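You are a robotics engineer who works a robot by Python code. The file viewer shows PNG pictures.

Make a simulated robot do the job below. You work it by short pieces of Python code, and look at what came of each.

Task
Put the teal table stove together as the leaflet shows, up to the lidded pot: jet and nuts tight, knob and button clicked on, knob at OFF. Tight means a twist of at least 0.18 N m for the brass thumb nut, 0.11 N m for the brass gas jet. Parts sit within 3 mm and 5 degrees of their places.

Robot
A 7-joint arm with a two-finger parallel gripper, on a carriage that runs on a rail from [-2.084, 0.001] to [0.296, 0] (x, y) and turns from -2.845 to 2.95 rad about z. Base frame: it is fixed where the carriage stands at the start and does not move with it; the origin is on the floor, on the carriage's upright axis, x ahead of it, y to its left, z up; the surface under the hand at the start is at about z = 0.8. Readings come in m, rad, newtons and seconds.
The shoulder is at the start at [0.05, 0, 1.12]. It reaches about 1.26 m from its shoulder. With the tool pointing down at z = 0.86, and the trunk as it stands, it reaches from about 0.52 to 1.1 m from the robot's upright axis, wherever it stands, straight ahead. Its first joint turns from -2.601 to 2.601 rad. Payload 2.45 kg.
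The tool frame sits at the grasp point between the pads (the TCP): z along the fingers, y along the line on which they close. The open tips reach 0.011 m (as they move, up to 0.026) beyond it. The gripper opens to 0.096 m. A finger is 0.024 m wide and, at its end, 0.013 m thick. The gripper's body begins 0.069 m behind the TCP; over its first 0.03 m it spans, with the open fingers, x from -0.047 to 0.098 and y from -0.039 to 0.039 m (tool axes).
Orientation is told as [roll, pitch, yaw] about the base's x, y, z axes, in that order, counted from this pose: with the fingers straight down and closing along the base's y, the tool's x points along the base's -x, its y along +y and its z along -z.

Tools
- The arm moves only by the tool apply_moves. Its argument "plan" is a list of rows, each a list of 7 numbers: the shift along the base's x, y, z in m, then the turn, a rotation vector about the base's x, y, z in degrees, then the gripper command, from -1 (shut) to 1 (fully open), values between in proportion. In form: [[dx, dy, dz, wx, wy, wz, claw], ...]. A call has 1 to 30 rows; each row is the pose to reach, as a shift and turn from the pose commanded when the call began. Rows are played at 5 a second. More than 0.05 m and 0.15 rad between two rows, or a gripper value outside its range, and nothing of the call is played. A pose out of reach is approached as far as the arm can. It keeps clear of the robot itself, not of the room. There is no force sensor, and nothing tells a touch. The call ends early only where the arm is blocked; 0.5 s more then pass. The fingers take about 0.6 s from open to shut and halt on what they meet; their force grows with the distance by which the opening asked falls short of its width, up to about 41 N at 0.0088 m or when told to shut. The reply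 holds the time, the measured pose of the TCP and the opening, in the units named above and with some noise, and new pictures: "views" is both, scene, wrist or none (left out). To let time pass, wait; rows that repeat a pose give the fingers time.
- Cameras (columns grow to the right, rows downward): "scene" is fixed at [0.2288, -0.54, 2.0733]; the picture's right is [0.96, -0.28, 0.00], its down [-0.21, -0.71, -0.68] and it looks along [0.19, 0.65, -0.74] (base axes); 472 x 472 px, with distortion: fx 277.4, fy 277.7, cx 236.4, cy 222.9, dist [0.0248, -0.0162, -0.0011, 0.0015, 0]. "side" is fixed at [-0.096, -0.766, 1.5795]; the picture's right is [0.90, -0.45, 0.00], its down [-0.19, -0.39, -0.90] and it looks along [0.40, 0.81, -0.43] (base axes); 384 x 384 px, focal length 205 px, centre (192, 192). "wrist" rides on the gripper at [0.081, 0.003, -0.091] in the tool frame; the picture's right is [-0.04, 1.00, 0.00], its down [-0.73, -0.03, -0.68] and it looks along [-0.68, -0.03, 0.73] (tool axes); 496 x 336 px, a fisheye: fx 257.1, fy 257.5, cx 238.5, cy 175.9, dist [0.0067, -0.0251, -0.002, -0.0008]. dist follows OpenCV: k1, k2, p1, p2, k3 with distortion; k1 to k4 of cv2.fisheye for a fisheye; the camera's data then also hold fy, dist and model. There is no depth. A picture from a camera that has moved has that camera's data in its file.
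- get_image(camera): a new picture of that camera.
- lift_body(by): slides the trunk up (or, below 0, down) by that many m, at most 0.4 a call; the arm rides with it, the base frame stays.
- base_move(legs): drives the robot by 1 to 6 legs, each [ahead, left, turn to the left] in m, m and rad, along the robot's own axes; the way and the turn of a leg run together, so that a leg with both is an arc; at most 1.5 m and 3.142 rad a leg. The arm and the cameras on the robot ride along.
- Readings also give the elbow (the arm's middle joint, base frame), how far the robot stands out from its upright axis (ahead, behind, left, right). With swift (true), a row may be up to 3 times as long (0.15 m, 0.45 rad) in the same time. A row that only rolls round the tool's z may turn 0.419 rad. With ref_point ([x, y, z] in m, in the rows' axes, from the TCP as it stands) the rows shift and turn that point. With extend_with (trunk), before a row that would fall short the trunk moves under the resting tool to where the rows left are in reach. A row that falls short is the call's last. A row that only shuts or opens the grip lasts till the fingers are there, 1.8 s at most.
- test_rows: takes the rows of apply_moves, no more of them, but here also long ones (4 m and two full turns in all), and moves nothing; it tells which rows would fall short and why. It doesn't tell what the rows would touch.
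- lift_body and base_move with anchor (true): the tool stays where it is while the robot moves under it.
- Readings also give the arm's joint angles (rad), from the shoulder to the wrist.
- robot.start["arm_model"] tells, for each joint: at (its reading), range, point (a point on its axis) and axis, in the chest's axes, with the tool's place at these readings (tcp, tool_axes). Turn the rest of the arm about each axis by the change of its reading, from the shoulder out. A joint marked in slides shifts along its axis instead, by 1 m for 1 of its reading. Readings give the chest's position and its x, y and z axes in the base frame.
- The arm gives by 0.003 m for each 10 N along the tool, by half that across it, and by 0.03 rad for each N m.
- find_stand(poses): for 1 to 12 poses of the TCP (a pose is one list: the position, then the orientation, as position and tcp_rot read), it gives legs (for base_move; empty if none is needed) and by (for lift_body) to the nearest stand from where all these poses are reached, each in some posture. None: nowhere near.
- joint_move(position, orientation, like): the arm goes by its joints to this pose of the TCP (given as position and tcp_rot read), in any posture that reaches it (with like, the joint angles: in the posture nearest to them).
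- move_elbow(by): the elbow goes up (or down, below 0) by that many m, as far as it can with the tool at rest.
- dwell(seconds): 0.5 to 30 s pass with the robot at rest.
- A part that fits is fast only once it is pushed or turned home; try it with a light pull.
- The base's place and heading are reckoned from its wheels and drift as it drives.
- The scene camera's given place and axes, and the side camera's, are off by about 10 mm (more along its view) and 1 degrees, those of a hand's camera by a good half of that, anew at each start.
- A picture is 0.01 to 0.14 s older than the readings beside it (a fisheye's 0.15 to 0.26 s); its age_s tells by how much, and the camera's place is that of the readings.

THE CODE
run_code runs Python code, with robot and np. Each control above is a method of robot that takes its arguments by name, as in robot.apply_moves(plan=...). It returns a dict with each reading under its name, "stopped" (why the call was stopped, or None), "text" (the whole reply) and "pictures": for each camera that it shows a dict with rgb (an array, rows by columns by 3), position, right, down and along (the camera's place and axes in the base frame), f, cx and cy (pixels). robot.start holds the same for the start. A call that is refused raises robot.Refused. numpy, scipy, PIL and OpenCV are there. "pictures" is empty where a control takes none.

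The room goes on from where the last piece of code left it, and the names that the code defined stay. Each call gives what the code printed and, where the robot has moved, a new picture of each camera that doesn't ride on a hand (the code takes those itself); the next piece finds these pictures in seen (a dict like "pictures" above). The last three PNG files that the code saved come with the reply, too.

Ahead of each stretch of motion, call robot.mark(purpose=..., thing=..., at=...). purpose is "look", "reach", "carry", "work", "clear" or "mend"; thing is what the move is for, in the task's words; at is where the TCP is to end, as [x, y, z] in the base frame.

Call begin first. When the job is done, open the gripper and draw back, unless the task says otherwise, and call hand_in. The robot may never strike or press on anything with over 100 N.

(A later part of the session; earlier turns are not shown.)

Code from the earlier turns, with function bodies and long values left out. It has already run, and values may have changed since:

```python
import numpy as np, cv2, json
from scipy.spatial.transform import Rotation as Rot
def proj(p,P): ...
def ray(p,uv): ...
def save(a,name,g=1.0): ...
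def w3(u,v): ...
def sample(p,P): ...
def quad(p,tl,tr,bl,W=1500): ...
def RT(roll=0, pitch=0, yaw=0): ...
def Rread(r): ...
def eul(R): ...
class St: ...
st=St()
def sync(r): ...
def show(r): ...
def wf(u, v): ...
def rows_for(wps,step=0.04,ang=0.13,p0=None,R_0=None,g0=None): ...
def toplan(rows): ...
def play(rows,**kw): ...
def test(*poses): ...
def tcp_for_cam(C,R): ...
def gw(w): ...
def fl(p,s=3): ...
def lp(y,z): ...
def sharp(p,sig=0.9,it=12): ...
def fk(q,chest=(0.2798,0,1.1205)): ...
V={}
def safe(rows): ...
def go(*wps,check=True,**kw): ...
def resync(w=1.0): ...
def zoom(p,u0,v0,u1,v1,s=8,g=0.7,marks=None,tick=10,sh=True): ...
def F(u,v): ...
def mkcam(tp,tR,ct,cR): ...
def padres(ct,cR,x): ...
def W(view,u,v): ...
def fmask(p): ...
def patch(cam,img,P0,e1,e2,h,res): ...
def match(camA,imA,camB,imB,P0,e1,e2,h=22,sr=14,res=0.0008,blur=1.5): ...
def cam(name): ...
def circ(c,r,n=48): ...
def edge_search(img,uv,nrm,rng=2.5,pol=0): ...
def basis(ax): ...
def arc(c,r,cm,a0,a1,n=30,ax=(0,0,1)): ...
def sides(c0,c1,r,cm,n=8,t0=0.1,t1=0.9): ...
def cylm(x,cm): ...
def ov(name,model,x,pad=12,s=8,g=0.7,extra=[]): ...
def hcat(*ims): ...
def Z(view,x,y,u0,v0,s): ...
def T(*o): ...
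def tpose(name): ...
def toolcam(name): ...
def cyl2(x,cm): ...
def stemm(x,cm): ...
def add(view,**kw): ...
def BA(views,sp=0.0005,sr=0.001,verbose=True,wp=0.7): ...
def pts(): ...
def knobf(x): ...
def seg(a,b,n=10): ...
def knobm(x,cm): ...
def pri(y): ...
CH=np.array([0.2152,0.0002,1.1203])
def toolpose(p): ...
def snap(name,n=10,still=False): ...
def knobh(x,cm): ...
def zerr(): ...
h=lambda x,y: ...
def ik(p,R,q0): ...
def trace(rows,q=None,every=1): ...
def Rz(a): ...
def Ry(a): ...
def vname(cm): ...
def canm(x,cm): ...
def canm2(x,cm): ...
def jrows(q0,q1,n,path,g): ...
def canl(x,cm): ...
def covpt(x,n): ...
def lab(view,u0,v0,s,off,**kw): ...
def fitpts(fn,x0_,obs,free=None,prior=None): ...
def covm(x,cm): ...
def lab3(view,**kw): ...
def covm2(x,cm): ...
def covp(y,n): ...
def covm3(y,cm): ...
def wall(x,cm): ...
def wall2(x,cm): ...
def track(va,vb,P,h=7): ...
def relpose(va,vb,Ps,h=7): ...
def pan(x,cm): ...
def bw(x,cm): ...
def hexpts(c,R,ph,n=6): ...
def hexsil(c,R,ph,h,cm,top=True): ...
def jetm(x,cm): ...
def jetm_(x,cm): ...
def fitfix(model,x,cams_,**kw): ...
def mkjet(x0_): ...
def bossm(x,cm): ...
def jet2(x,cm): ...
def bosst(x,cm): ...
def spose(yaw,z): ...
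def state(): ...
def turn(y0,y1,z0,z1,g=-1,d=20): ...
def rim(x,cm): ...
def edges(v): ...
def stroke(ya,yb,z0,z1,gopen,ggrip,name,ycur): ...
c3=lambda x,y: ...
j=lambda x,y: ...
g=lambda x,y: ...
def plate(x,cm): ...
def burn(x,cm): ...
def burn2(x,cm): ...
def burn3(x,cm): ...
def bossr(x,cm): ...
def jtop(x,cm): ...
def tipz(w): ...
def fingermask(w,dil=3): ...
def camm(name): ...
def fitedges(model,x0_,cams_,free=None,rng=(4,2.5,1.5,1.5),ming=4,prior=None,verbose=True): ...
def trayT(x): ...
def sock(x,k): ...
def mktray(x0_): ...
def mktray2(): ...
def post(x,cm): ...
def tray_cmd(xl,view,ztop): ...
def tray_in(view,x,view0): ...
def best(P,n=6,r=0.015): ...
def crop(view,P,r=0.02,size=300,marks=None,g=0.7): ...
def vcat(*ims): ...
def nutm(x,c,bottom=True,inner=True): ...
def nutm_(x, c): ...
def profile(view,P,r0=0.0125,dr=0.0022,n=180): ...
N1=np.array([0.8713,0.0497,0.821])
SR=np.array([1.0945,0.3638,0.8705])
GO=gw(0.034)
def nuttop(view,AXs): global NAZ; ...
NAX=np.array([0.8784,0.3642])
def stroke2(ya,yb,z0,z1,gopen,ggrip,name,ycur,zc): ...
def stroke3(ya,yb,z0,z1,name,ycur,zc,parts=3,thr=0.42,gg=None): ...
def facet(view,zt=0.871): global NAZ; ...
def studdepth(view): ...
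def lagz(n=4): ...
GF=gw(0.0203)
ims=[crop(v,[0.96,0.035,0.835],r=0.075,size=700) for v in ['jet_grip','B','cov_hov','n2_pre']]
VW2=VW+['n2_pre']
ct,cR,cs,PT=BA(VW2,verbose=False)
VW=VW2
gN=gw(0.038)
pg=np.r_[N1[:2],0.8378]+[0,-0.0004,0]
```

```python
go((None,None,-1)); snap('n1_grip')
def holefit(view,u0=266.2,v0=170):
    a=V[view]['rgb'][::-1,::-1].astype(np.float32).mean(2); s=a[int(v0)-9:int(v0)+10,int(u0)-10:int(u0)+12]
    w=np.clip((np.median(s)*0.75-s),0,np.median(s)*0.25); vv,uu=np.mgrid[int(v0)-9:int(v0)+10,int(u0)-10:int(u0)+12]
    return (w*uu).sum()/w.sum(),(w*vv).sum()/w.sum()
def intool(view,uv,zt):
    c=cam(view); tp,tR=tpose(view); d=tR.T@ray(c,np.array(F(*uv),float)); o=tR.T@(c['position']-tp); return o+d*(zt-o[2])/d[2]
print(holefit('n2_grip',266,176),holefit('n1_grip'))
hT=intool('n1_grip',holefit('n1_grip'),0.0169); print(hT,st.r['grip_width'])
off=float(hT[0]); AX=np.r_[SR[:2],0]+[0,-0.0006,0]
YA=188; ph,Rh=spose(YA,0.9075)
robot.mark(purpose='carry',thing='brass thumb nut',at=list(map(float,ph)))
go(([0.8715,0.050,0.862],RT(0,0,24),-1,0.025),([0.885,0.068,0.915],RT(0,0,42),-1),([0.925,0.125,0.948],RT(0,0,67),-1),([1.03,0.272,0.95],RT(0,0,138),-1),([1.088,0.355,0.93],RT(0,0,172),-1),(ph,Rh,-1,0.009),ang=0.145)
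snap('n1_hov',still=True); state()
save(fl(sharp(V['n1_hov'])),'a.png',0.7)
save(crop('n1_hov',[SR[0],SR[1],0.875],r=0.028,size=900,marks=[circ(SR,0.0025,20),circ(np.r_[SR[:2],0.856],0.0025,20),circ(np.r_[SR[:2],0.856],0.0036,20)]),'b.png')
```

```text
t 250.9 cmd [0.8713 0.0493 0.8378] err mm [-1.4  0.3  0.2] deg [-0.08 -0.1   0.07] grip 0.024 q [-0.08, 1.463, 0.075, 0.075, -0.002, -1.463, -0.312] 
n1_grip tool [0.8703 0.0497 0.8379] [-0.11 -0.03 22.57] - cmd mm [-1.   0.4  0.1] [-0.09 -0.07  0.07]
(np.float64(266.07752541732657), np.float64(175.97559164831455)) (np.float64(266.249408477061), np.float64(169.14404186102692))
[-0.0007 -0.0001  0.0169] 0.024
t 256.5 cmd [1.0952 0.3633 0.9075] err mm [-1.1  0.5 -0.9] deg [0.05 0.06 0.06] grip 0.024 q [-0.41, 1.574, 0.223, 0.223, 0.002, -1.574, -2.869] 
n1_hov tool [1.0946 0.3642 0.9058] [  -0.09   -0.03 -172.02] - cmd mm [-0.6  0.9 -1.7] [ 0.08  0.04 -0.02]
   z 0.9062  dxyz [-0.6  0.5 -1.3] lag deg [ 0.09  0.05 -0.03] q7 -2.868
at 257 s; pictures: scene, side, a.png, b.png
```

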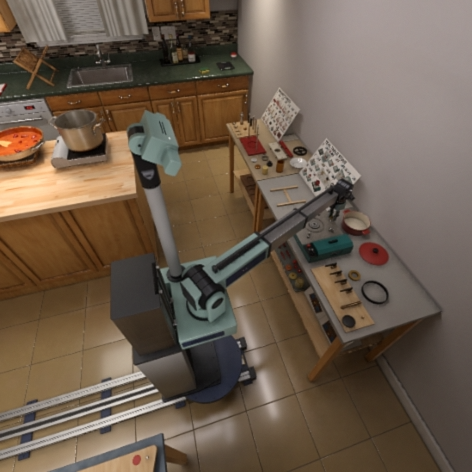

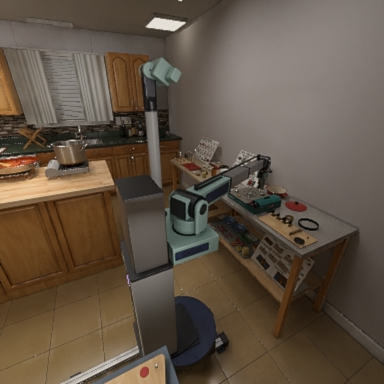

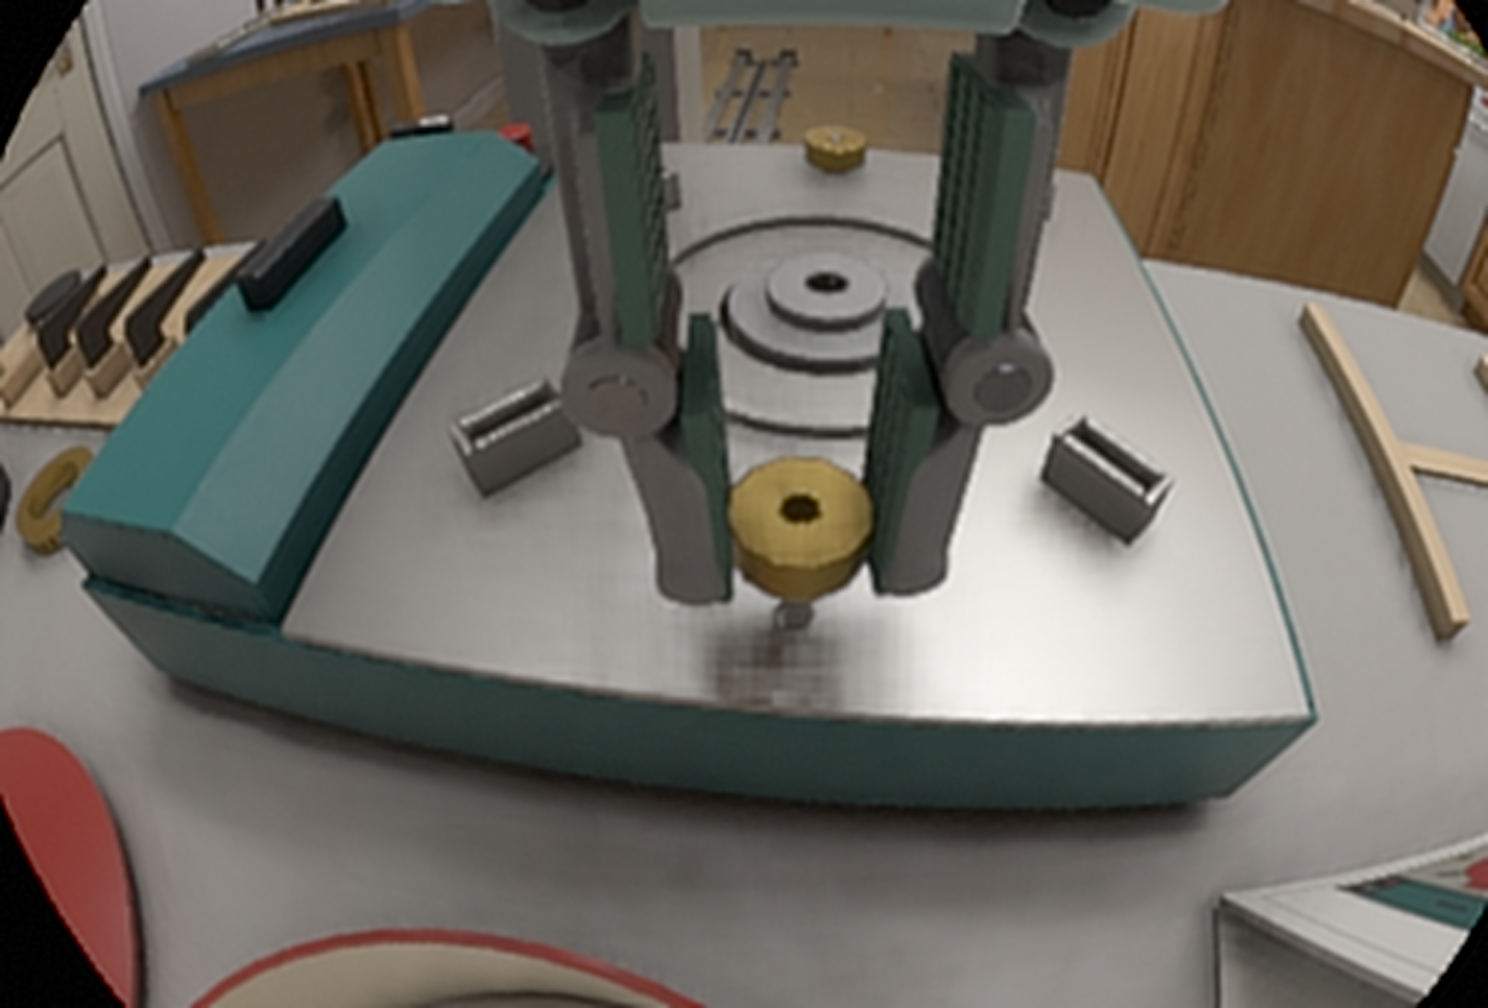

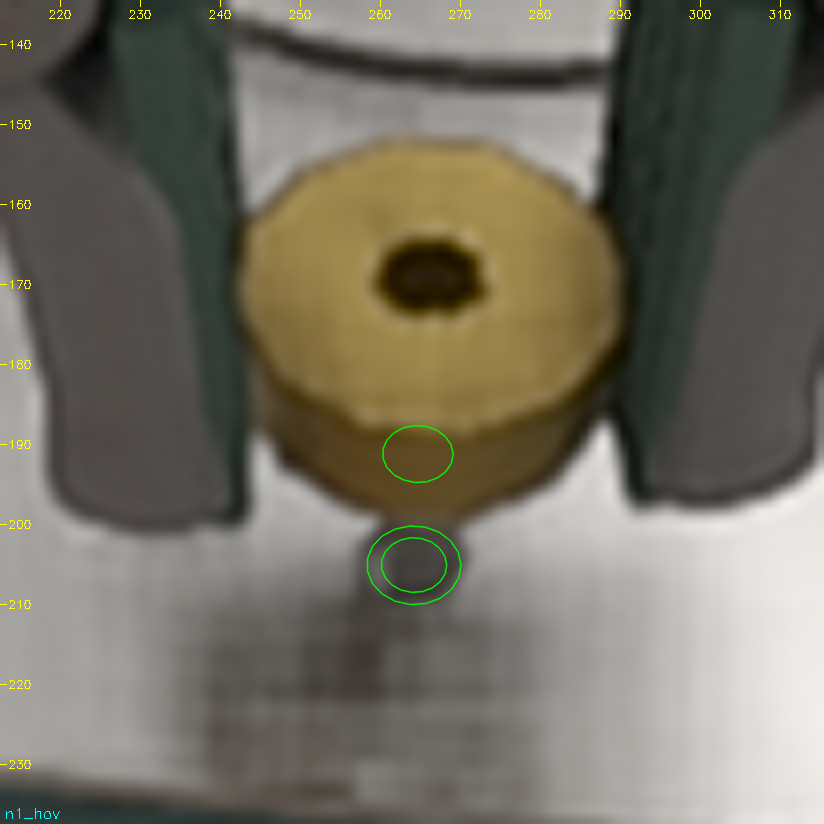

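```python
c=cam('n1_hov'); tp,tR=tpose('n1_hov'); hT=intool('n1_hov',holefit('n1_hov'),0.0169); nb=tp+tR@(hT+[0,0,0.014]); print(hT,nb)
mk=[circ(np.r_[SR[:2],0.856],0.0025,20),circ(np.r_[SR[:2],0.856],0.0036,20)]
im=zoom(c,252,194,278,216,28,1.0,tick=5).astype(float); im=np.clip((im-20)*1.7,0,255).astype(np.uint8)
im2=zoom(c,252,194,278,216,28,0.7,tick=5,marks=mk)
save(hcat(im,im2),'a.png')
for k,uv,P in [('burner',(826,282),[0.9867,0.3642,0.8665]),('front nut',(836,134),[0.8784,0.3642,0.8708])]:
    q=(np.array([495,335])-proj(c,np.array([P],float))[0]+.5)*3-.5; print(k,uv,np.round(q,1))
```

```text
[-0.0007 -0.0001  0.0169] [1.0939 0.3642 0.8749]
burner (826, 282) [822.9 282.4]
front nut (836, 134) [833.8 135.3]
at 257 s; pictures: a.png
```

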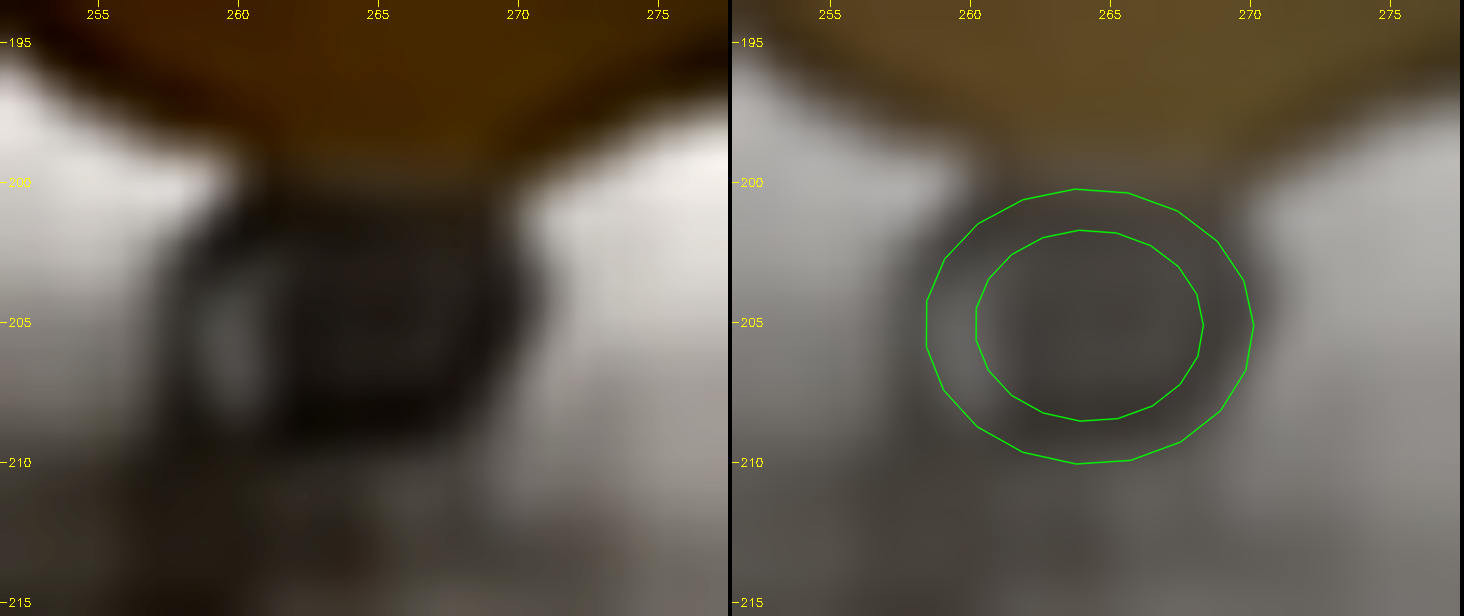

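```python
AX=AX+[0.0006,0.0001,0]
go((*spose(YA,0.905),-1,0.003),(*spose(YA,0.8995),-1,0.003)); pm,e=state(); snap('n1_in')
if pm[2]-st.p[2]<0.0004:
    go((*spose(YA,0.8915),-1,0.003)); snap('n1_in2',still=True); state()
save(hcat(*[zoom(cam(v),235,145,300,215,7) for v in ['n1_hov','n1_in','n1_in2'] if v in V]),'a.png')
```

```text
t 258.1 cmd [1.0958 0.3634 0.8995] err mm [-1.2  0.9 -0.7] deg [0.05 0.06 0.06] grip 0.024 q [-0.41, 1.566, 0.223, 0.223, 0.002, -1.566, -2.869] 
   z 0.8992  dxyz [-0.5 -0.6 -0.3] lag deg [ 0.09  0.05 -0.07] q7 -2.869
n1_in tool [1.0953 0.3636 0.8992] [  -0.11   -0.02 -172.01] - cmd mm [-0.6  0.2 -0.3] [ 0.1   0.04 -0.01]
t 258.9 cmd [1.0958 0.3634 0.8915] err mm [-1.7  0.8  1. ] deg [0.03 0.18 0.06] grip 0.024 q [-0.412, 1.559, 0.223, 0.223, 0.002, -1.559, -2.868] 
n1_in2 tool [1.0948 0.3644 0.8927] [  -0.06   -0.05 -172.02] - cmd mm [-1.   1.   1.2] [ 0.06  0.06 -0.02]
   z 0.8928  dxyz [-1.1  0.3  1.3] lag deg [ 0.08  0.09 -0.03] q7 -2.868
at 259 s; pictures: scene, side, a.png
```

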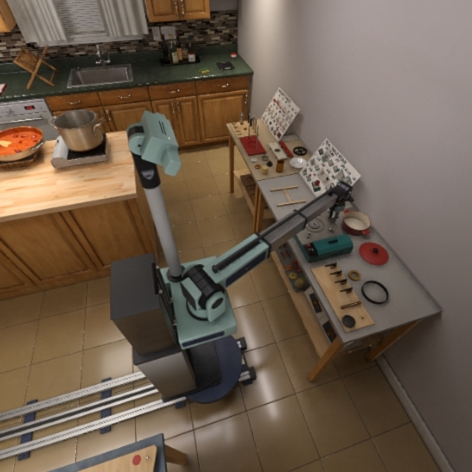

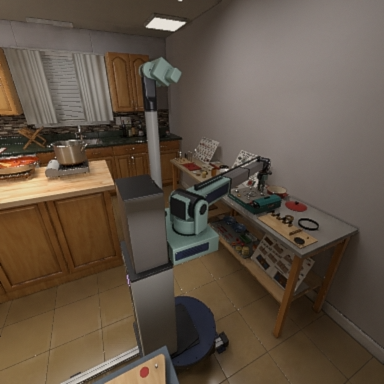

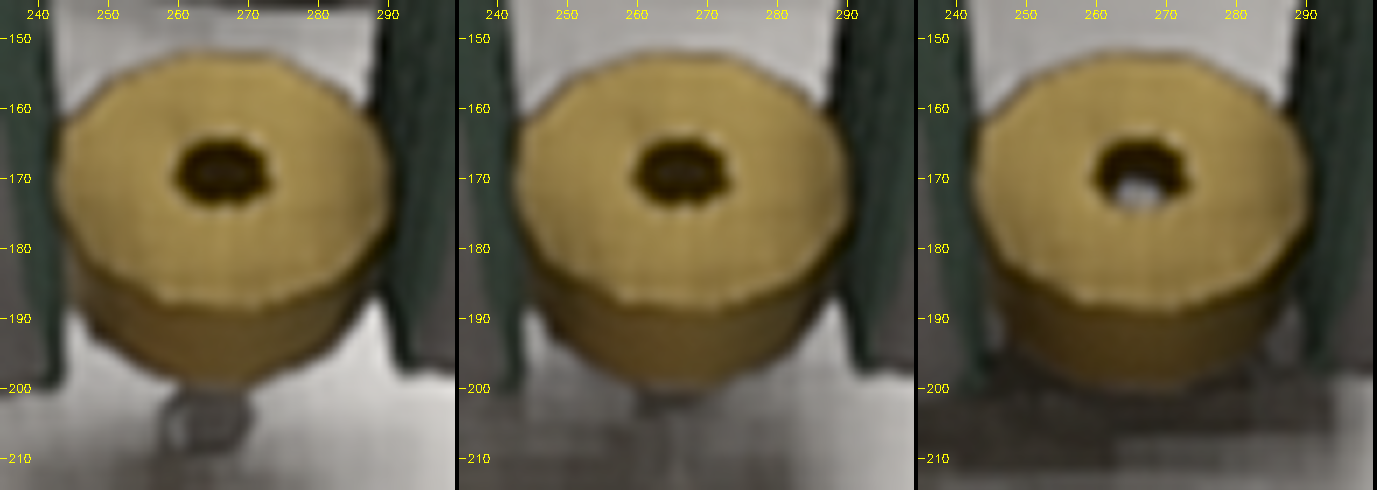

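```python
robot.mark(purpose='work',thing='brass thumb nut',at=[float(AX[0]),float(AX[1]),0.888])
play([(*spose(YA,0.8903),-1)]+turn(YA,-142,0.8903,0.8895,-1,d=23.7)); snap('n1_t1'); state(); studdepth('n1_in2'); studdepth('n1_t1')
p0=st.p.copy(); off=0.0
play([(p0,st.R,GO)]+turn(-142,173,0.8895,0.8912,GO,d=23.7))
GM=gw(0.0212)
play([(*spose(173,0.8912),GM)]+turn(173,-142,0.8912,0.8904,GM,d=23.7)); snap('n1_t2'); state(); studdepth('n1_t2')
save(hcat(*[zoom(cam(v),235,145,300,215,7) for v in ['n1_in2','n1_t1','n1_t2'] if v in V]),'a.png')
```

```text
t 263.0 cmd [1.0957 0.3638 0.8895] err mm [-0.8  0.4  1.4] deg [-0.03  0.13  0.31] grip 0.024 q [-0.412, 1.557, 0.223, 0.223, 0.002, -1.56, 2.887] 
n1_t1 tool [1.0946 0.3642 0.891 ] [  -0.12   -0.13 -141.72] - cmd mm [-1.1  0.5  1.5] [0.02 0.18 0.28]
   z 0.8911  dxyz [-1.  -0.2  1.6] lag deg [0.02 0.17 0.23] q7 2.887
n1_in2 [266.16 169.4    6.66   3.7    3.4 ]
n1_t1 [266.21 169.14   6.37   3.54   3.93]
t 267.2 cmd [1.0951 0.3633 0.8912] err mm [-0.7  0.7 -0.5] deg [ 0.22 -0.08  0.09] grip 0.0341 q [-0.412, 1.557, 0.223, 0.223, 0.003, -1.555, -2.608] 
t 271.0 cmd [1.0951 0.3633 0.8904] err mm [-1.4  0.7 -0.4] deg [0.18 0.14 0.19] grip 0.0245 q [-0.41, 1.557, 0.223, 0.223, 0.005, -1.557, 2.889] 
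n1_t2 tool [1.0946 0.3639 0.8905] [  -0.25    0.07 -141.92] - cmd mm [-0.5  0.6  0.1] [0.24 0.1  0.08]
   z 0.8908  dxyz [-0.3 -0.3  0.4] lag deg [0.24 0.12 0.03] q7 2.889
n1_t2 [266.54 170.     6.46   2.84   4.58]
at 271 s; pictures: scene, side, a.png
```

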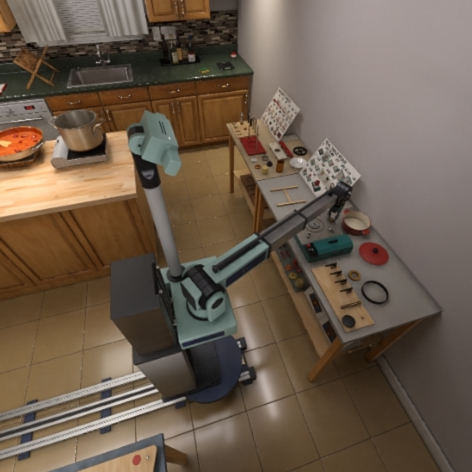

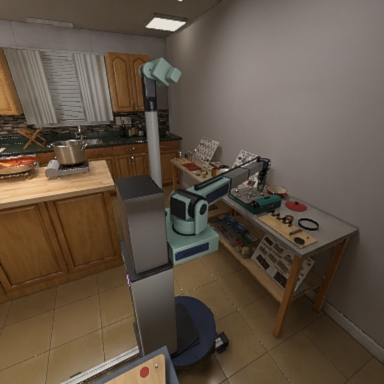

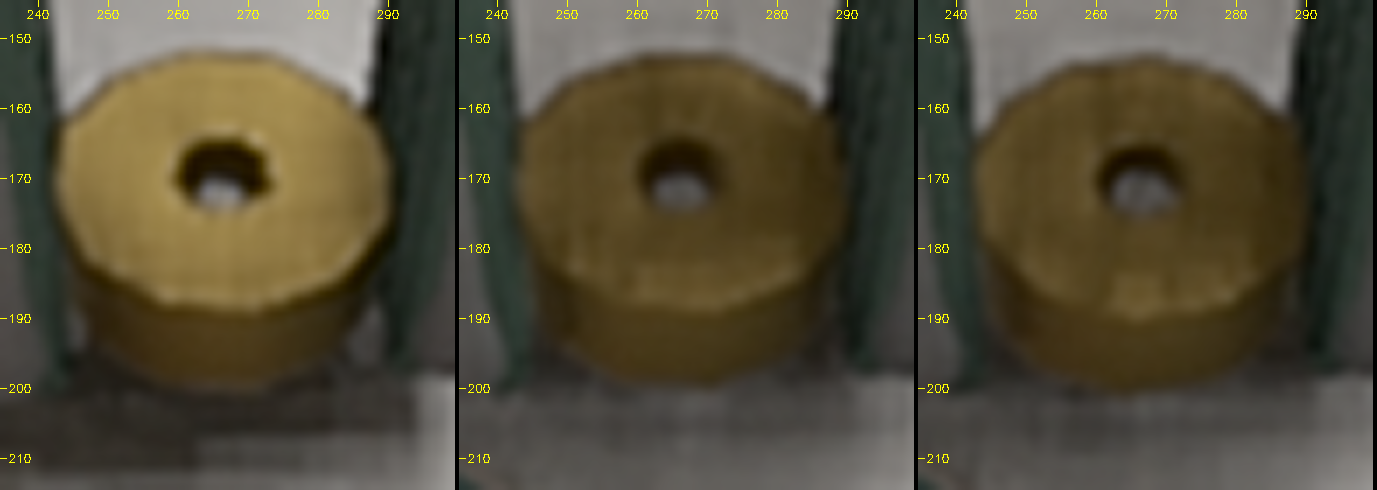

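```python
def stroke4(z0,z1,name,zc,gg):
    play([(*spose(-142,zc),GO)]+turn(-142,173,zc,z0,GO,d=23.7))
    play([(*spose(173,z0),gg)]+turn(173,-142,z0,z1,gg,d=23.7)); snap(name); s=state(); studdepth(name); return s
stroke4(0.8904,0.8896,'n1_t3',0.8904,GM)
stroke4(0.8896,0.8888,'n1_t4',0.8896,GM)
save(hcat(*[zoom(cam(v),235,145,300,215,7) for v in ['n1_t2','n1_t3','n1_t4'] if v in V]),'a.png')
```

```text
t 275.1 cmd [1.0951 0.3633 0.8904] err mm [-1.1 -0.1 -0.2] deg [-0.05  0.06  0.09] grip 0.0336 q [-0.412, 1.557, 0.223, 0.223, 0.0, -1.559, -2.608] 
t 278.9 cmd [1.0951 0.3633 0.8896] err mm [-0.9  0.4  0.5] deg [0.06 0.2  0.08] grip 0.0241 q [-0.412, 1.555, 0.223, 0.223, 0.002, -1.557, 2.89] 
n1_t3 tool [1.0943 0.3642 0.8897] [  -0.12   -0.03 -141.97] - cmd mm [-0.8  0.9  0.1] [0.08 0.1  0.03]
   z 0.8897  dxyz [-0.6  0.1  0.1] lag deg [0.06 0.16 0.04] q7 2.89
n1_t3 [266.52 170.14   6.21   1.51   4.07]
t 283.0 cmd [1.0951 0.3633 0.8896] err mm [-1.   0.3  0.4] deg [ 0.11 -0.07  0.03] grip 0.0339 q [-0.412, 1.555, 0.223, 0.223, 0.002, -1.555, -2.608] 
t 286.8 cmd [1.0951 0.3633 0.8888] err mm [-1.9 -0.5 -0.7] deg [0.19 0.22 0.02] grip 0.0239 q [-0.41, 1.555, 0.223, 0.223, 0.005, -1.555, 2.89] 
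n1_t4 tool [1.0949 0.3635 0.8884] [  -0.28   -0.01 -142.04] - cmd mm [-0.2  0.2 -0.4] [ 0.22  0.18 -0.04]
   z 0.8889  dxyz [-0.5 -0.8  0.1] lag deg [ 0.24  0.15 -0.06] q7 2.89
n1_t4 [266.47 170.43   6.67   0.3    3.95]
at 287 s; pictures: scene, side, a.png
```

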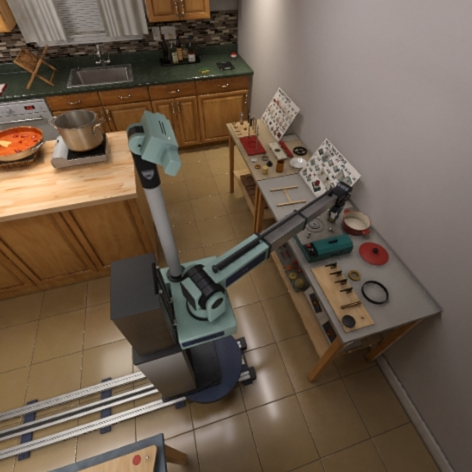

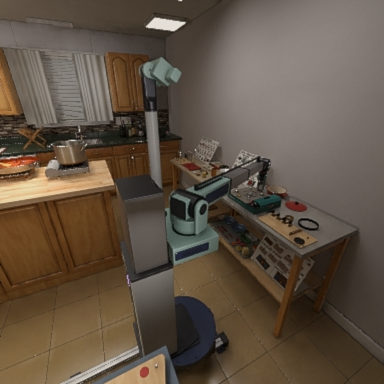

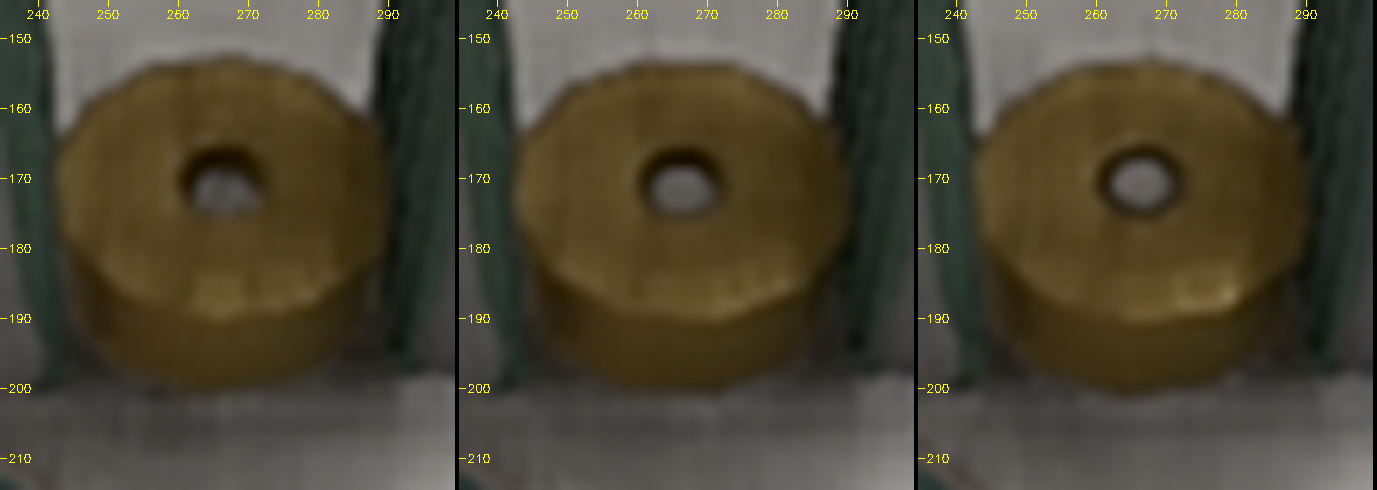

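```python
z=0.8886
play([(*spose(-142,0.8888),GO)]+turn(-142,128,0.8888,z,GO,d=23.7))
y=128; first=True; hist=[]
for dy in [56,34,34,34,34,34]:
    play(([(*spose(y,z),GF)] if first else [])+turn(y,y-dy,z,z,GF,d=17)); y-=dy; first=False
    pm,e=state(); hist.append((y,e[2],st.r['grip_width']))
    if e[2]>0.33 or st.r['grip_width']>0.0249: break
print(hist); snap('n1_f0'); studdepth('n1_f0'); facet('n1_f0',0.871) if False else None
save(hcat(*[zoom(cam(v),235,145,300,215,7) for v in ['n1_t4','n1_f0'] if v in V]),'a.png')
```

```text
t 290.5 cmd [1.0951 0.3633 0.8886] err mm [-1.4 -0.6 -0.7] deg [ 0.06  0.12 -0.  ] grip 0.0338 q [-0.412, 1.555, 0.223, 0.223, 0.002, -1.553, -1.822] 
t 292.5 cmd [1.0951 0.3633 0.8886] err mm [-2.1 -0.9 -0.8] deg [0.14 0.07 0.14] grip 0.0242 q [-0.412, 1.553, 0.223, 0.223, 0.0, -1.555, -0.845] 
   z 0.8877  dxyz [-1.  -0.6 -0.9] lag deg [0.02 0.09 0.06] q7 -0.845
t 293.7 cmd [1.0951 0.3633 0.8886] err mm [-2.3 -0.7 -0.9] deg [-0.02  0.21 -0.13] grip 0.0242 q [-0.412, 1.553, 0.223, 0.223, 0.0, -1.557, -0.246] 
   z 0.8877  dxyz [-1.3 -0.6 -0.9] lag deg [-0.07  0.2  -0.24] q7 -0.246
t 294.7 cmd [1.0951 0.3633 0.8886] err mm [-2.4 -0.5 -1. ] deg [-0.02  0.23  0.24] grip 0.0242 q [-0.412, 1.553, 0.223, 0.223, 0.002, -1.557, 0.34] 
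   z 0.8876  dxyz [-1.4 -0.4 -1. ] lag deg [0.   0.24 0.16] q7 0.34
t 295.7 cmd [1.0951 0.3633 0.8886] err mm [ 0.   1.1 -0.2] deg [ 0.12  0.33 -0.02] grip 0.0242 q [-0.412, 1.553, 0.223, 0.223, 0.005, -1.557, 0.937] 
   z 0.8879  dxyz [-0.6  0.6 -0.7] lag deg [ 0.15  0.32 -0.07] q7 0.937
t 296.7 cmd [1.0951 0.3633 0.8886] err mm [-1.2 -0.9 -0.9] deg [-0.07  0.41  0.57] grip 0.025 q [-0.41, 1.553, 0.223, 0.223, 0.002, -1.56, 1.52] 
   z 0.8877  dxyz [-0.9 -1.7 -0.9] lag deg [-0.06  0.41  0.46] q7 1.52
[(72, np.float64(0.05619432319521206), 0.0242), (38, np.float64(-0.24498014025033668), 0.0242), (4, np.float64(0.15943982170319793), 0.0242), (-30, np.float64(-0.06699854568657142), 0.0242), (-64, np.float64(0.45516459406480286), 0.025)]
n1_f0 tool [1.0943 0.3624 0.8876] [ -0.39   0.14 -63.5 ] - cmd mm [-0.8 -0.9 -1. ] [-0.05  0.41  0.5 ]
n1_f0 [266.83 171.5    6.58  -0.52   3.77]
at 297 s; pictures: scene, side, a.png
```

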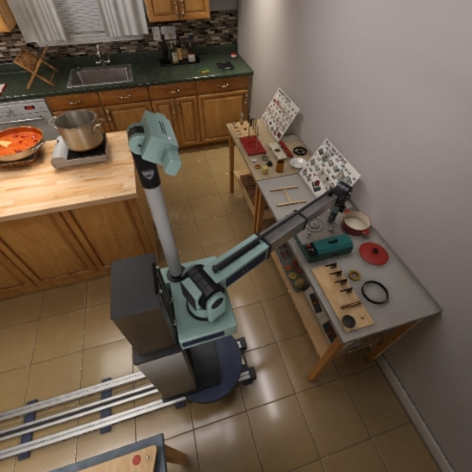

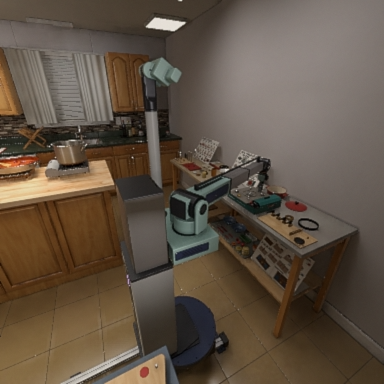

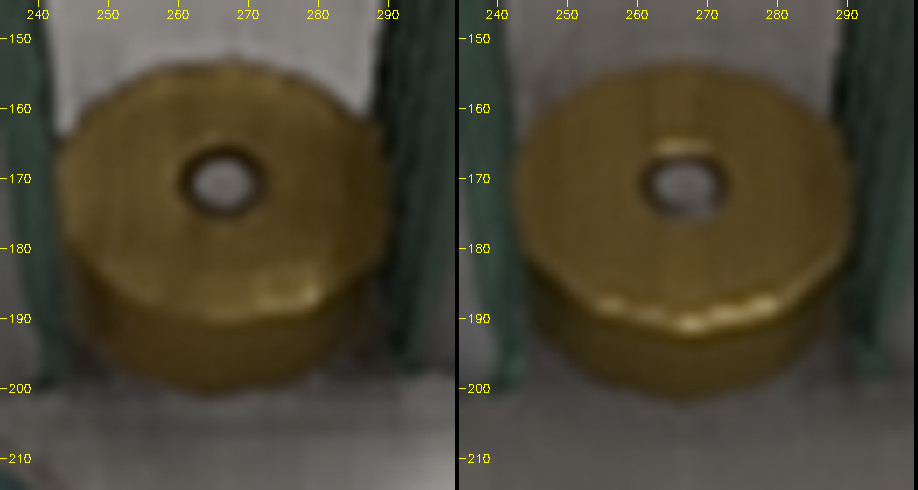

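```python
GF2=gw(0.0203)
play(turn(-64,-71,z,z,GF2,d=3.5)); snap('n1_f1'); l2=lagz(); state()
NAX0=NAX.copy(); NAX=np.array([1.0945,0.3638])
for v in ['n1_f0','n1_f1']: facet(v,0.871)
save(hcat(*[zoom(cam(v),235,145,300,215,7) for v in ['n1_f0','n1_f1'] if v in V]),'a.png')
save(fl(sharp(V['n1_f1'])),'b.png',0.7)
```

```text
t 298.3 cmd [1.0951 0.3633 0.8886] err mm [-1.4 -1.  -0.7] deg [-0.26  0.21  0.12] grip 0.0254 q [-0.412, 1.553, 0.223, 0.223, -0.002, -1.559, 1.649] 
n1_f1 tool [1.0941 0.363  0.8878] [ -0.31  -0.12 -70.82] - cmd mm [-1.  -0.3 -0.8] [-0.22  0.26  0.18]
   lag fk/read/q7/width [0.1226 0.1247 1.649  0.0254]
   z 0.8877  dxyz [-1.1 -1.2 -0.9] lag deg [-0.25  0.25  0.12] q7 1.649
n1_f0 yaw -63.5 w 0.025 ['far amp 0.15 vertex 21.7 (in tool 25.2)', 'near amp 0.15 vertex 23.3 (in tool 26.8)']
n1_f1 yaw -70.8 w 0.0254 ['far amp 0.02 vertex 19.9 (in tool 0.7)', 'near amp 0.09 vertex 19.6 (in tool 0.4)']
at 298 s; pictures: scene, side, a.png, b.png
```

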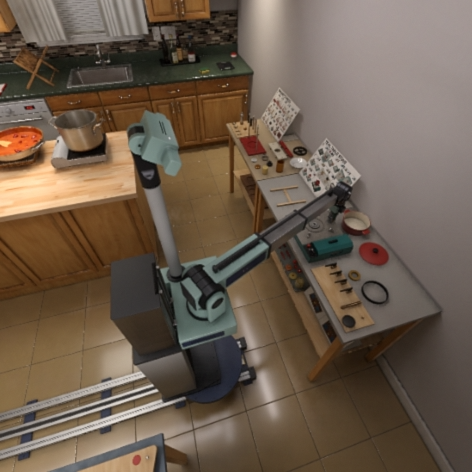

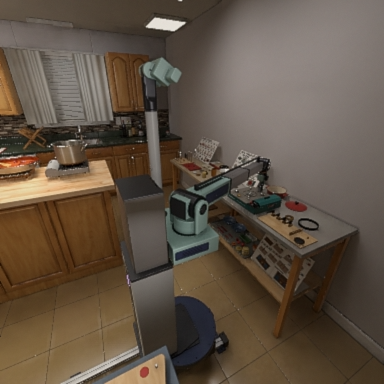

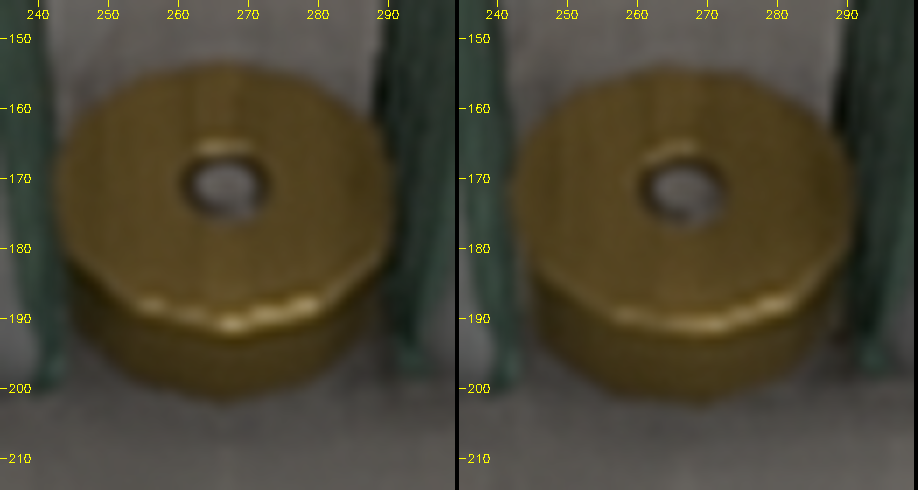

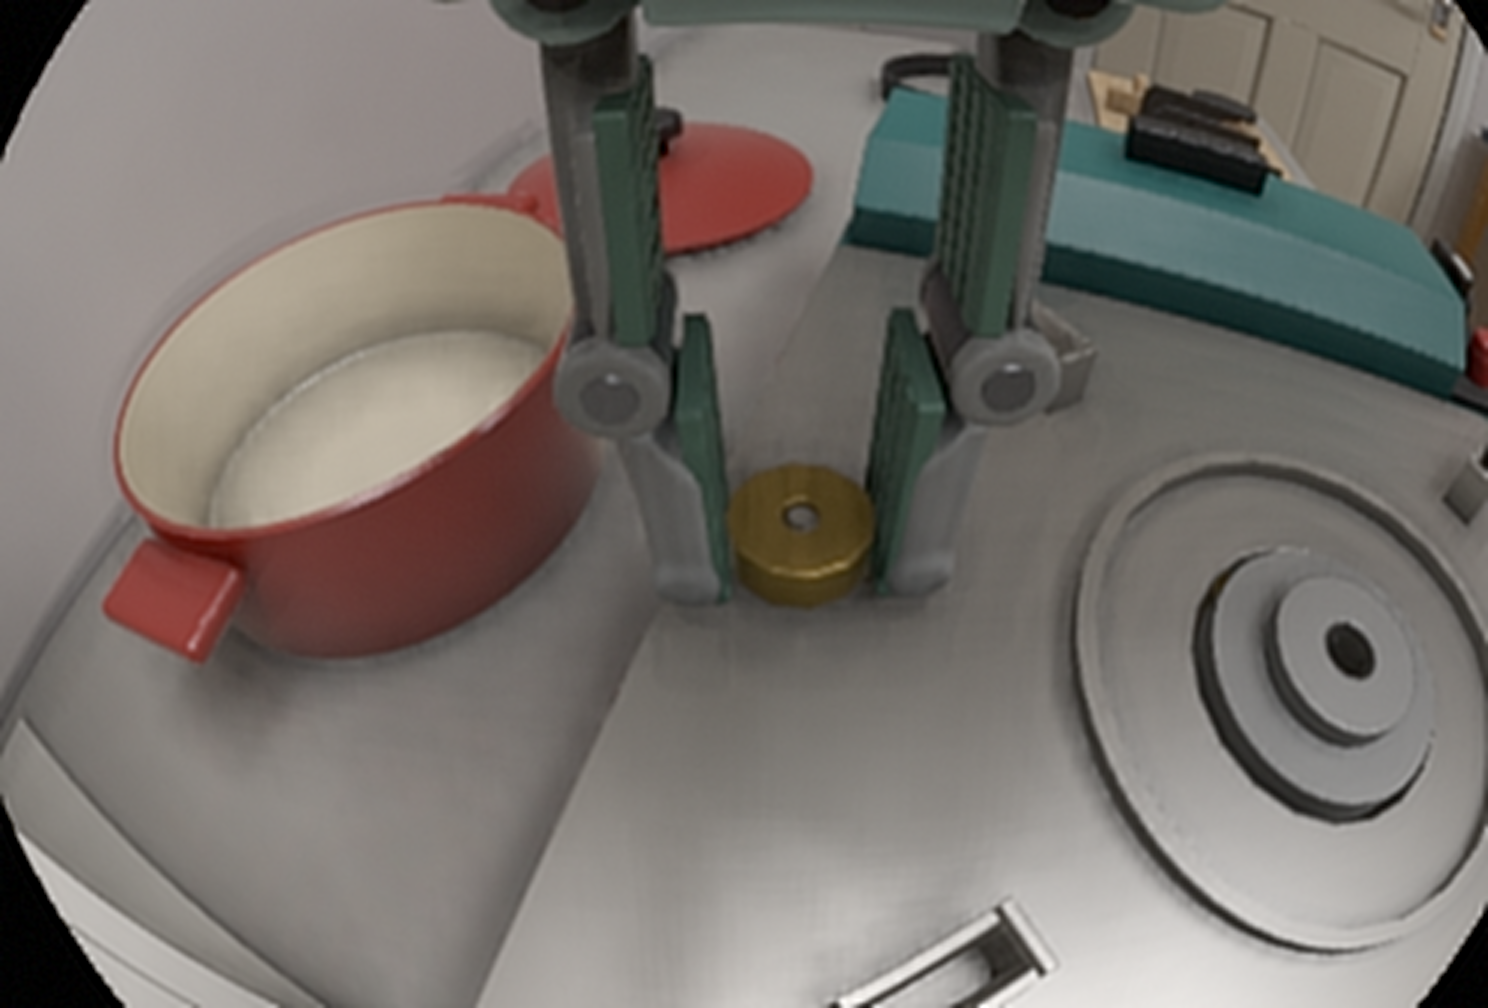

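```python
GF3=gw(0.0172)
play([(*spose(-71,z),GF3)]); lagz(1); y=-71
for i in range(5):
    play(turn(y,y-3,z,z,GF3,d=1.5)); y-=3; l=lagz(1)
    if (l[0]+l[1])/2>0.7: break
snap('n1_f2'); facet('n1_f2',0.871); print(y)
save(hcat(*[zoom(cam(v),235,145,300,215,7) for v in ['n1_f0','n1_f1','n1_f2'] if v in V]),'a.png')
```

```text
t 298.9 cmd [1.0951 0.3633 0.8886] err mm [-1.4 -1.  -0.7] deg [-0.31  0.2   0.12] grip 0.0254 q [-0.412, 1.555, 0.223, 0.223, -0.002, -1.559, 1.649] 
   lag fk/read/q7/width [0.1224 0.1245 1.649  0.0254]
t 299.9 cmd [1.0951 0.3633 0.8886] err mm [-1.4 -1.  -0.7] deg [-0.19  0.24  0.72] grip 0.0254 q [-0.412, 1.553, 0.223, 0.223, 0.0, -1.559, 1.691] 
   lag fk/read/q7/width [0.7144 0.7184 1.691  0.0254]
n1_f2 tool [1.0941 0.3631 0.8875] [ -0.3   -0.07 -73.25] - cmd mm [-1.  -0.2 -1.1] [-0.15  0.27  0.75]
n1_f2 yaw -73.3 w 0.0254 ['far amp 0.06 vertex 18.2 (in tool 1.5)', 'near amp 0.16 vertex 17.8 (in tool 1.1)']
-74
at 300 s; pictures: scene, side, a.png
```

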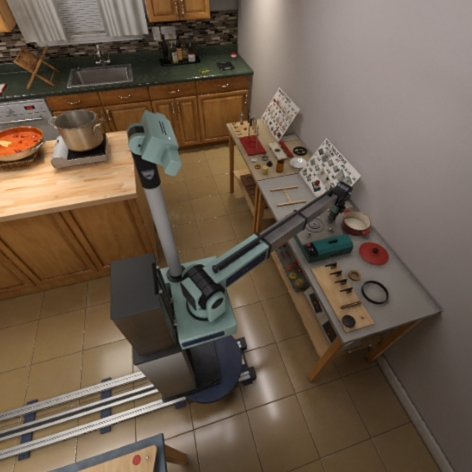

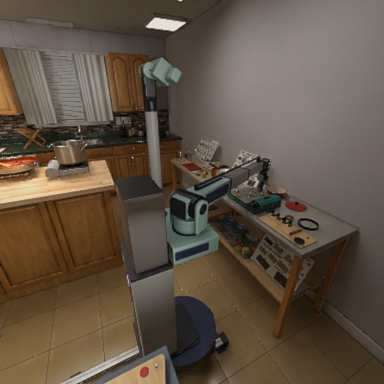

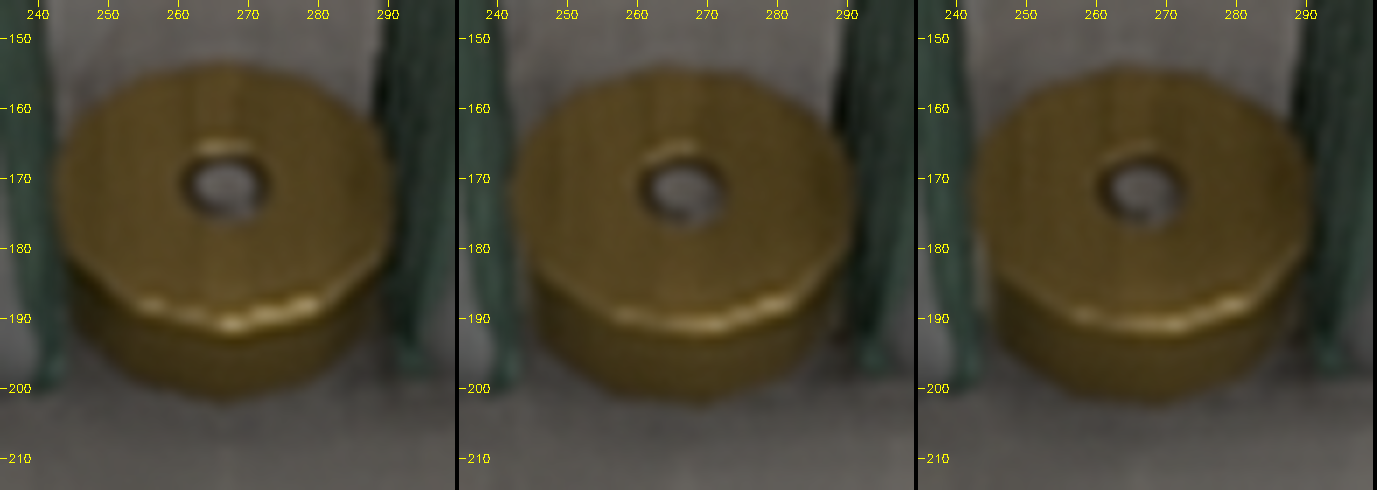

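```python
st.r=robot.dwell(seconds=0.5); lagz(1); state()
# free-running lag statistics from the log, for comparison
L=[]
for p,R,g,r in st.log:
    e=np.degrees(Rot.from_matrix(fk(r['joint angles'],CH)[1]@R.T).as_rotvec())[2]; e2=np.degrees(Rot.from_matrix(Rread(r)@R.T).as_rotvec())[2]
    L.append((r['time_s'],round((g+1)*0.048,4),r['grip_width'],round(e,2),round(e2,2)))
print([l for l in L if l[0]>200])
```

```text
lag fk/read/q7/width [0.4296 0.4891 1.696  0.0254]
   z 0.8877  dxyz [-1.1 -1.2 -0.9] lag deg [-0.24  0.25  0.45] q7 1.696
[(200.6, 0.0, 0.025, np.float64(-0.2), np.float64(-0.13)), (204.6, 0.0, 0.0248, np.float64(0.41), np.float64(0.58)), (209.0, 0.034, 0.0342, np.float64(-0.2), np.float64(-0.01)), (213.2, 0.0228, 0.0241, np.float64(-0.34), np.float64(-0.28)), (217.5, 0.034, 0.0338, np.float64(-0.08), np.float64(-0.13)), (221.4, 0.0228, 0.0242, np.float64(-0.11), np.float64(-0.1)), (225.7, 0.034, 0.0339, np.float64(-0.08), np.float64(0.05)), (229.8, 0.0228, 0.0239, np.float64(0.0), np.float64(0.13)), (234.2, 0.034, 0.0339, np.float64(-0.03), np.float64(0.1)), (236.2, 0.0228, 0.0255, np.float64(-0.03), np.float64(0.08)), (237.9, 0.0228, 0.0261, np.float64(0.13), np.float64(0.02)), (239.5, 0.0228, 0.0252, np.float64(0.06), np.float64(0.24)), (241.8, 0.034, 0.0342, np.float64(0.08), np.float64(0.37)), (242.5, 0.0203, 0.0261, np.float64(-0.32), np.float64(-0.26)), (243.8, 0.0203, 0.0244, np.float64(0.22), np.float64(0.33)), (244.8, 0.0203, 0.0244, np.float64(0.59), np.float64(0.77)), (245.5, 0.038, 0.0381, np.float64(0.02), np.float64(0.14)), (246.5, 0.038, 0.0381, np.float64(-0.07), np.float64(-0.01)), (249.9, 0.038, 0.0381, np.float64(-0.03), np.float64(0.19)), (250.9, 0.0, 0.024, np.float64(-0.03), np.float64(0.07)), (256.5, 0.0, 0.024, np.float64(-0.13),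 np.float64(0.06)), (258.1, 0.0, 0.024, np.float64(-0.13), np.float64(0.06)), (258.9, 0.0, 0.024, np.float64(-0.08), np.float64(0.06)), (263.0, 0.0, 0.024, np.float64(0.19), np.float64(0.31)), (267.2, 0.034, 0.0341, np.float64(0.03), np.float64(0.09)), (271.0, 0.0212, 0.0245, np.float64(-0.04), np.float64(0.19)), (275.1, 0.034, 0.0336, np.float64(0.03), np.float64(0.09)), (278.9, 0.0212, 0.0241, np.float64(0.02), np.float64(0.08)), (283.0, 0.034, 0.0339, np.float64(0.03), np.float64(0.03)), (286.8, 0.0212, 0.0239, np.float64(-0.1), np.float64(0.02)), (290.5, 0.034, 0.0338, np.float64(-0.01), np.float64(-0.0)), (292.5, 0.0203, 0.0242, np.float64(0.02), np.float64(0.14)), (293.7, 0.0203, 0.0242, np.float64(-0.3), np.float64(-0.13)), (294.7, 0.0203, 0.0242, np.float64(0.12), np.float64(0.24)), (295.7, 0.0203, 0.0242, np.float64(-0.09), np.float64(-0.02)), (296.7, 0.0203, 0.025, np.float64(0.4), np.float64(0.57)), (298.3, 0.0203, 0.0254, np.float64(0.12), np.float64(0.12)), (298.9, 0.0172, 0.0254, np.float64(0.12), np.float64(0.12)), (299.9, 0.0172, 0.0254, np.float64(0.71), np.float64(0.72))]
at 300 s; pictures: scene, side
```

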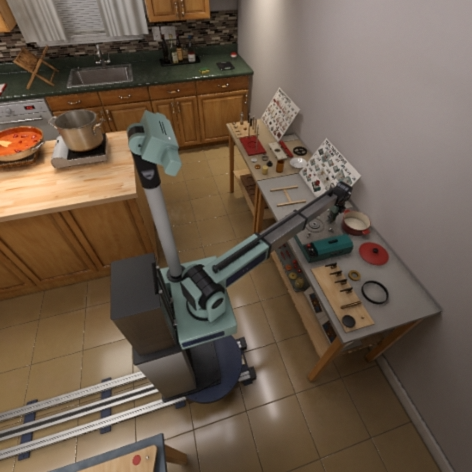

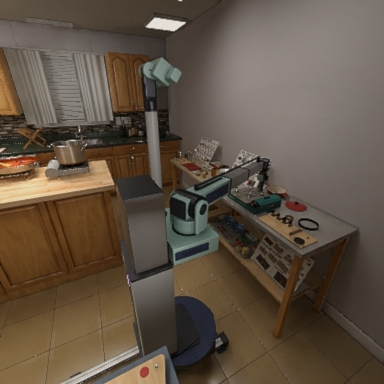

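```python
play(turn(-74,-76.5,z,z,GF3,d=1.25)); lagz(1); snap('n1_f3',still=True); lagz(1); facet('n1_f3',0.871)
save(hcat(*[zoom(cam(v),235,145,300,215,7) for v in ['n1_f1','n1_f2','n1_f3'] if v in V]),'a.png')
for o in best(np.array([1.055,0.02,0.81]),14): print(o)
ims=[crop(v,[1.055,0.02,0.808],r=0.04,size=480) for v in ['jet_grip','cov_hov','can_done','cov_pre','sh_pre','kn_hov']]
save(vcat(hcat(*ims[:3]),hcat(*ims[3:])),'b.png')
```

```text
t 301.1 cmd [1.0951 0.3633 0.8886] err mm [-1.4 -1.  -0.7] deg [-0.35  0.21  0.93] grip 0.0254 q [-0.412, 1.553, 0.223, 0.223, -0.002, -1.559, 1.733] 
   lag fk/read/q7/width [0.8097 0.9261 1.733  0.0254]
n1_f3 tool [1.0941 0.3626 0.8878] [ -0.26  -0.16 -75.87] - cmd mm [-1.  -0.7 -0.8] [-0.21  0.22  0.63]
   lag fk/read/q7/width [0.5232 0.6401 1.738  0.0254]
n1_f3 yaw -75.9 w 0.0254 ['far amp 0.06 vertex 15.4 (in tool 1.3)', 'near amp 0.17 vertex 14.6 (in tool 0.4)']
(np.float64(0.13), 'jet_grip', True, 50, 3, [93, 254])
(np.float64(0.262), 'can_in', False, 25, 128, [456, 162])
(np.float64(0.277), 'sh_grip', False, 29, -146, [118, 110])
(np.float64(0.285), 'can_hov', True, 34, 127, [439, 205])
(np.float64(0.287), 'cov_pre', True, 42, -99, [36, 275])
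(np.float64(0.289), 'n1_grip', False, 23, 179, [346, 60])
(np.float64(0.289), 'n1_pre', False, 23, 179, [346, 60])
(np.float64(0.291), 'btn_grip', True, 22, -164, [179, 53])
(np.float64(0.296), 'cov_in4', False, 39, 125, [429, 178])
(np.float64(0.297), 'cov_in3', False, 39, 125, [428, 178])
(np.float64(0.298), 'cov_in', True, 39, 125, [429, 184])
(np.float64(0.298), 'cov_in2', False, 39, 125, [429, 182])
(np.float64(0.306), 'n2_grip', False, 20, 170, [469, 103])
(np.float64(0.306), 'n2_pre', True, 20, 170, [469, 103])
at 302 s; pictures: scene, side, a.png, b.png
```

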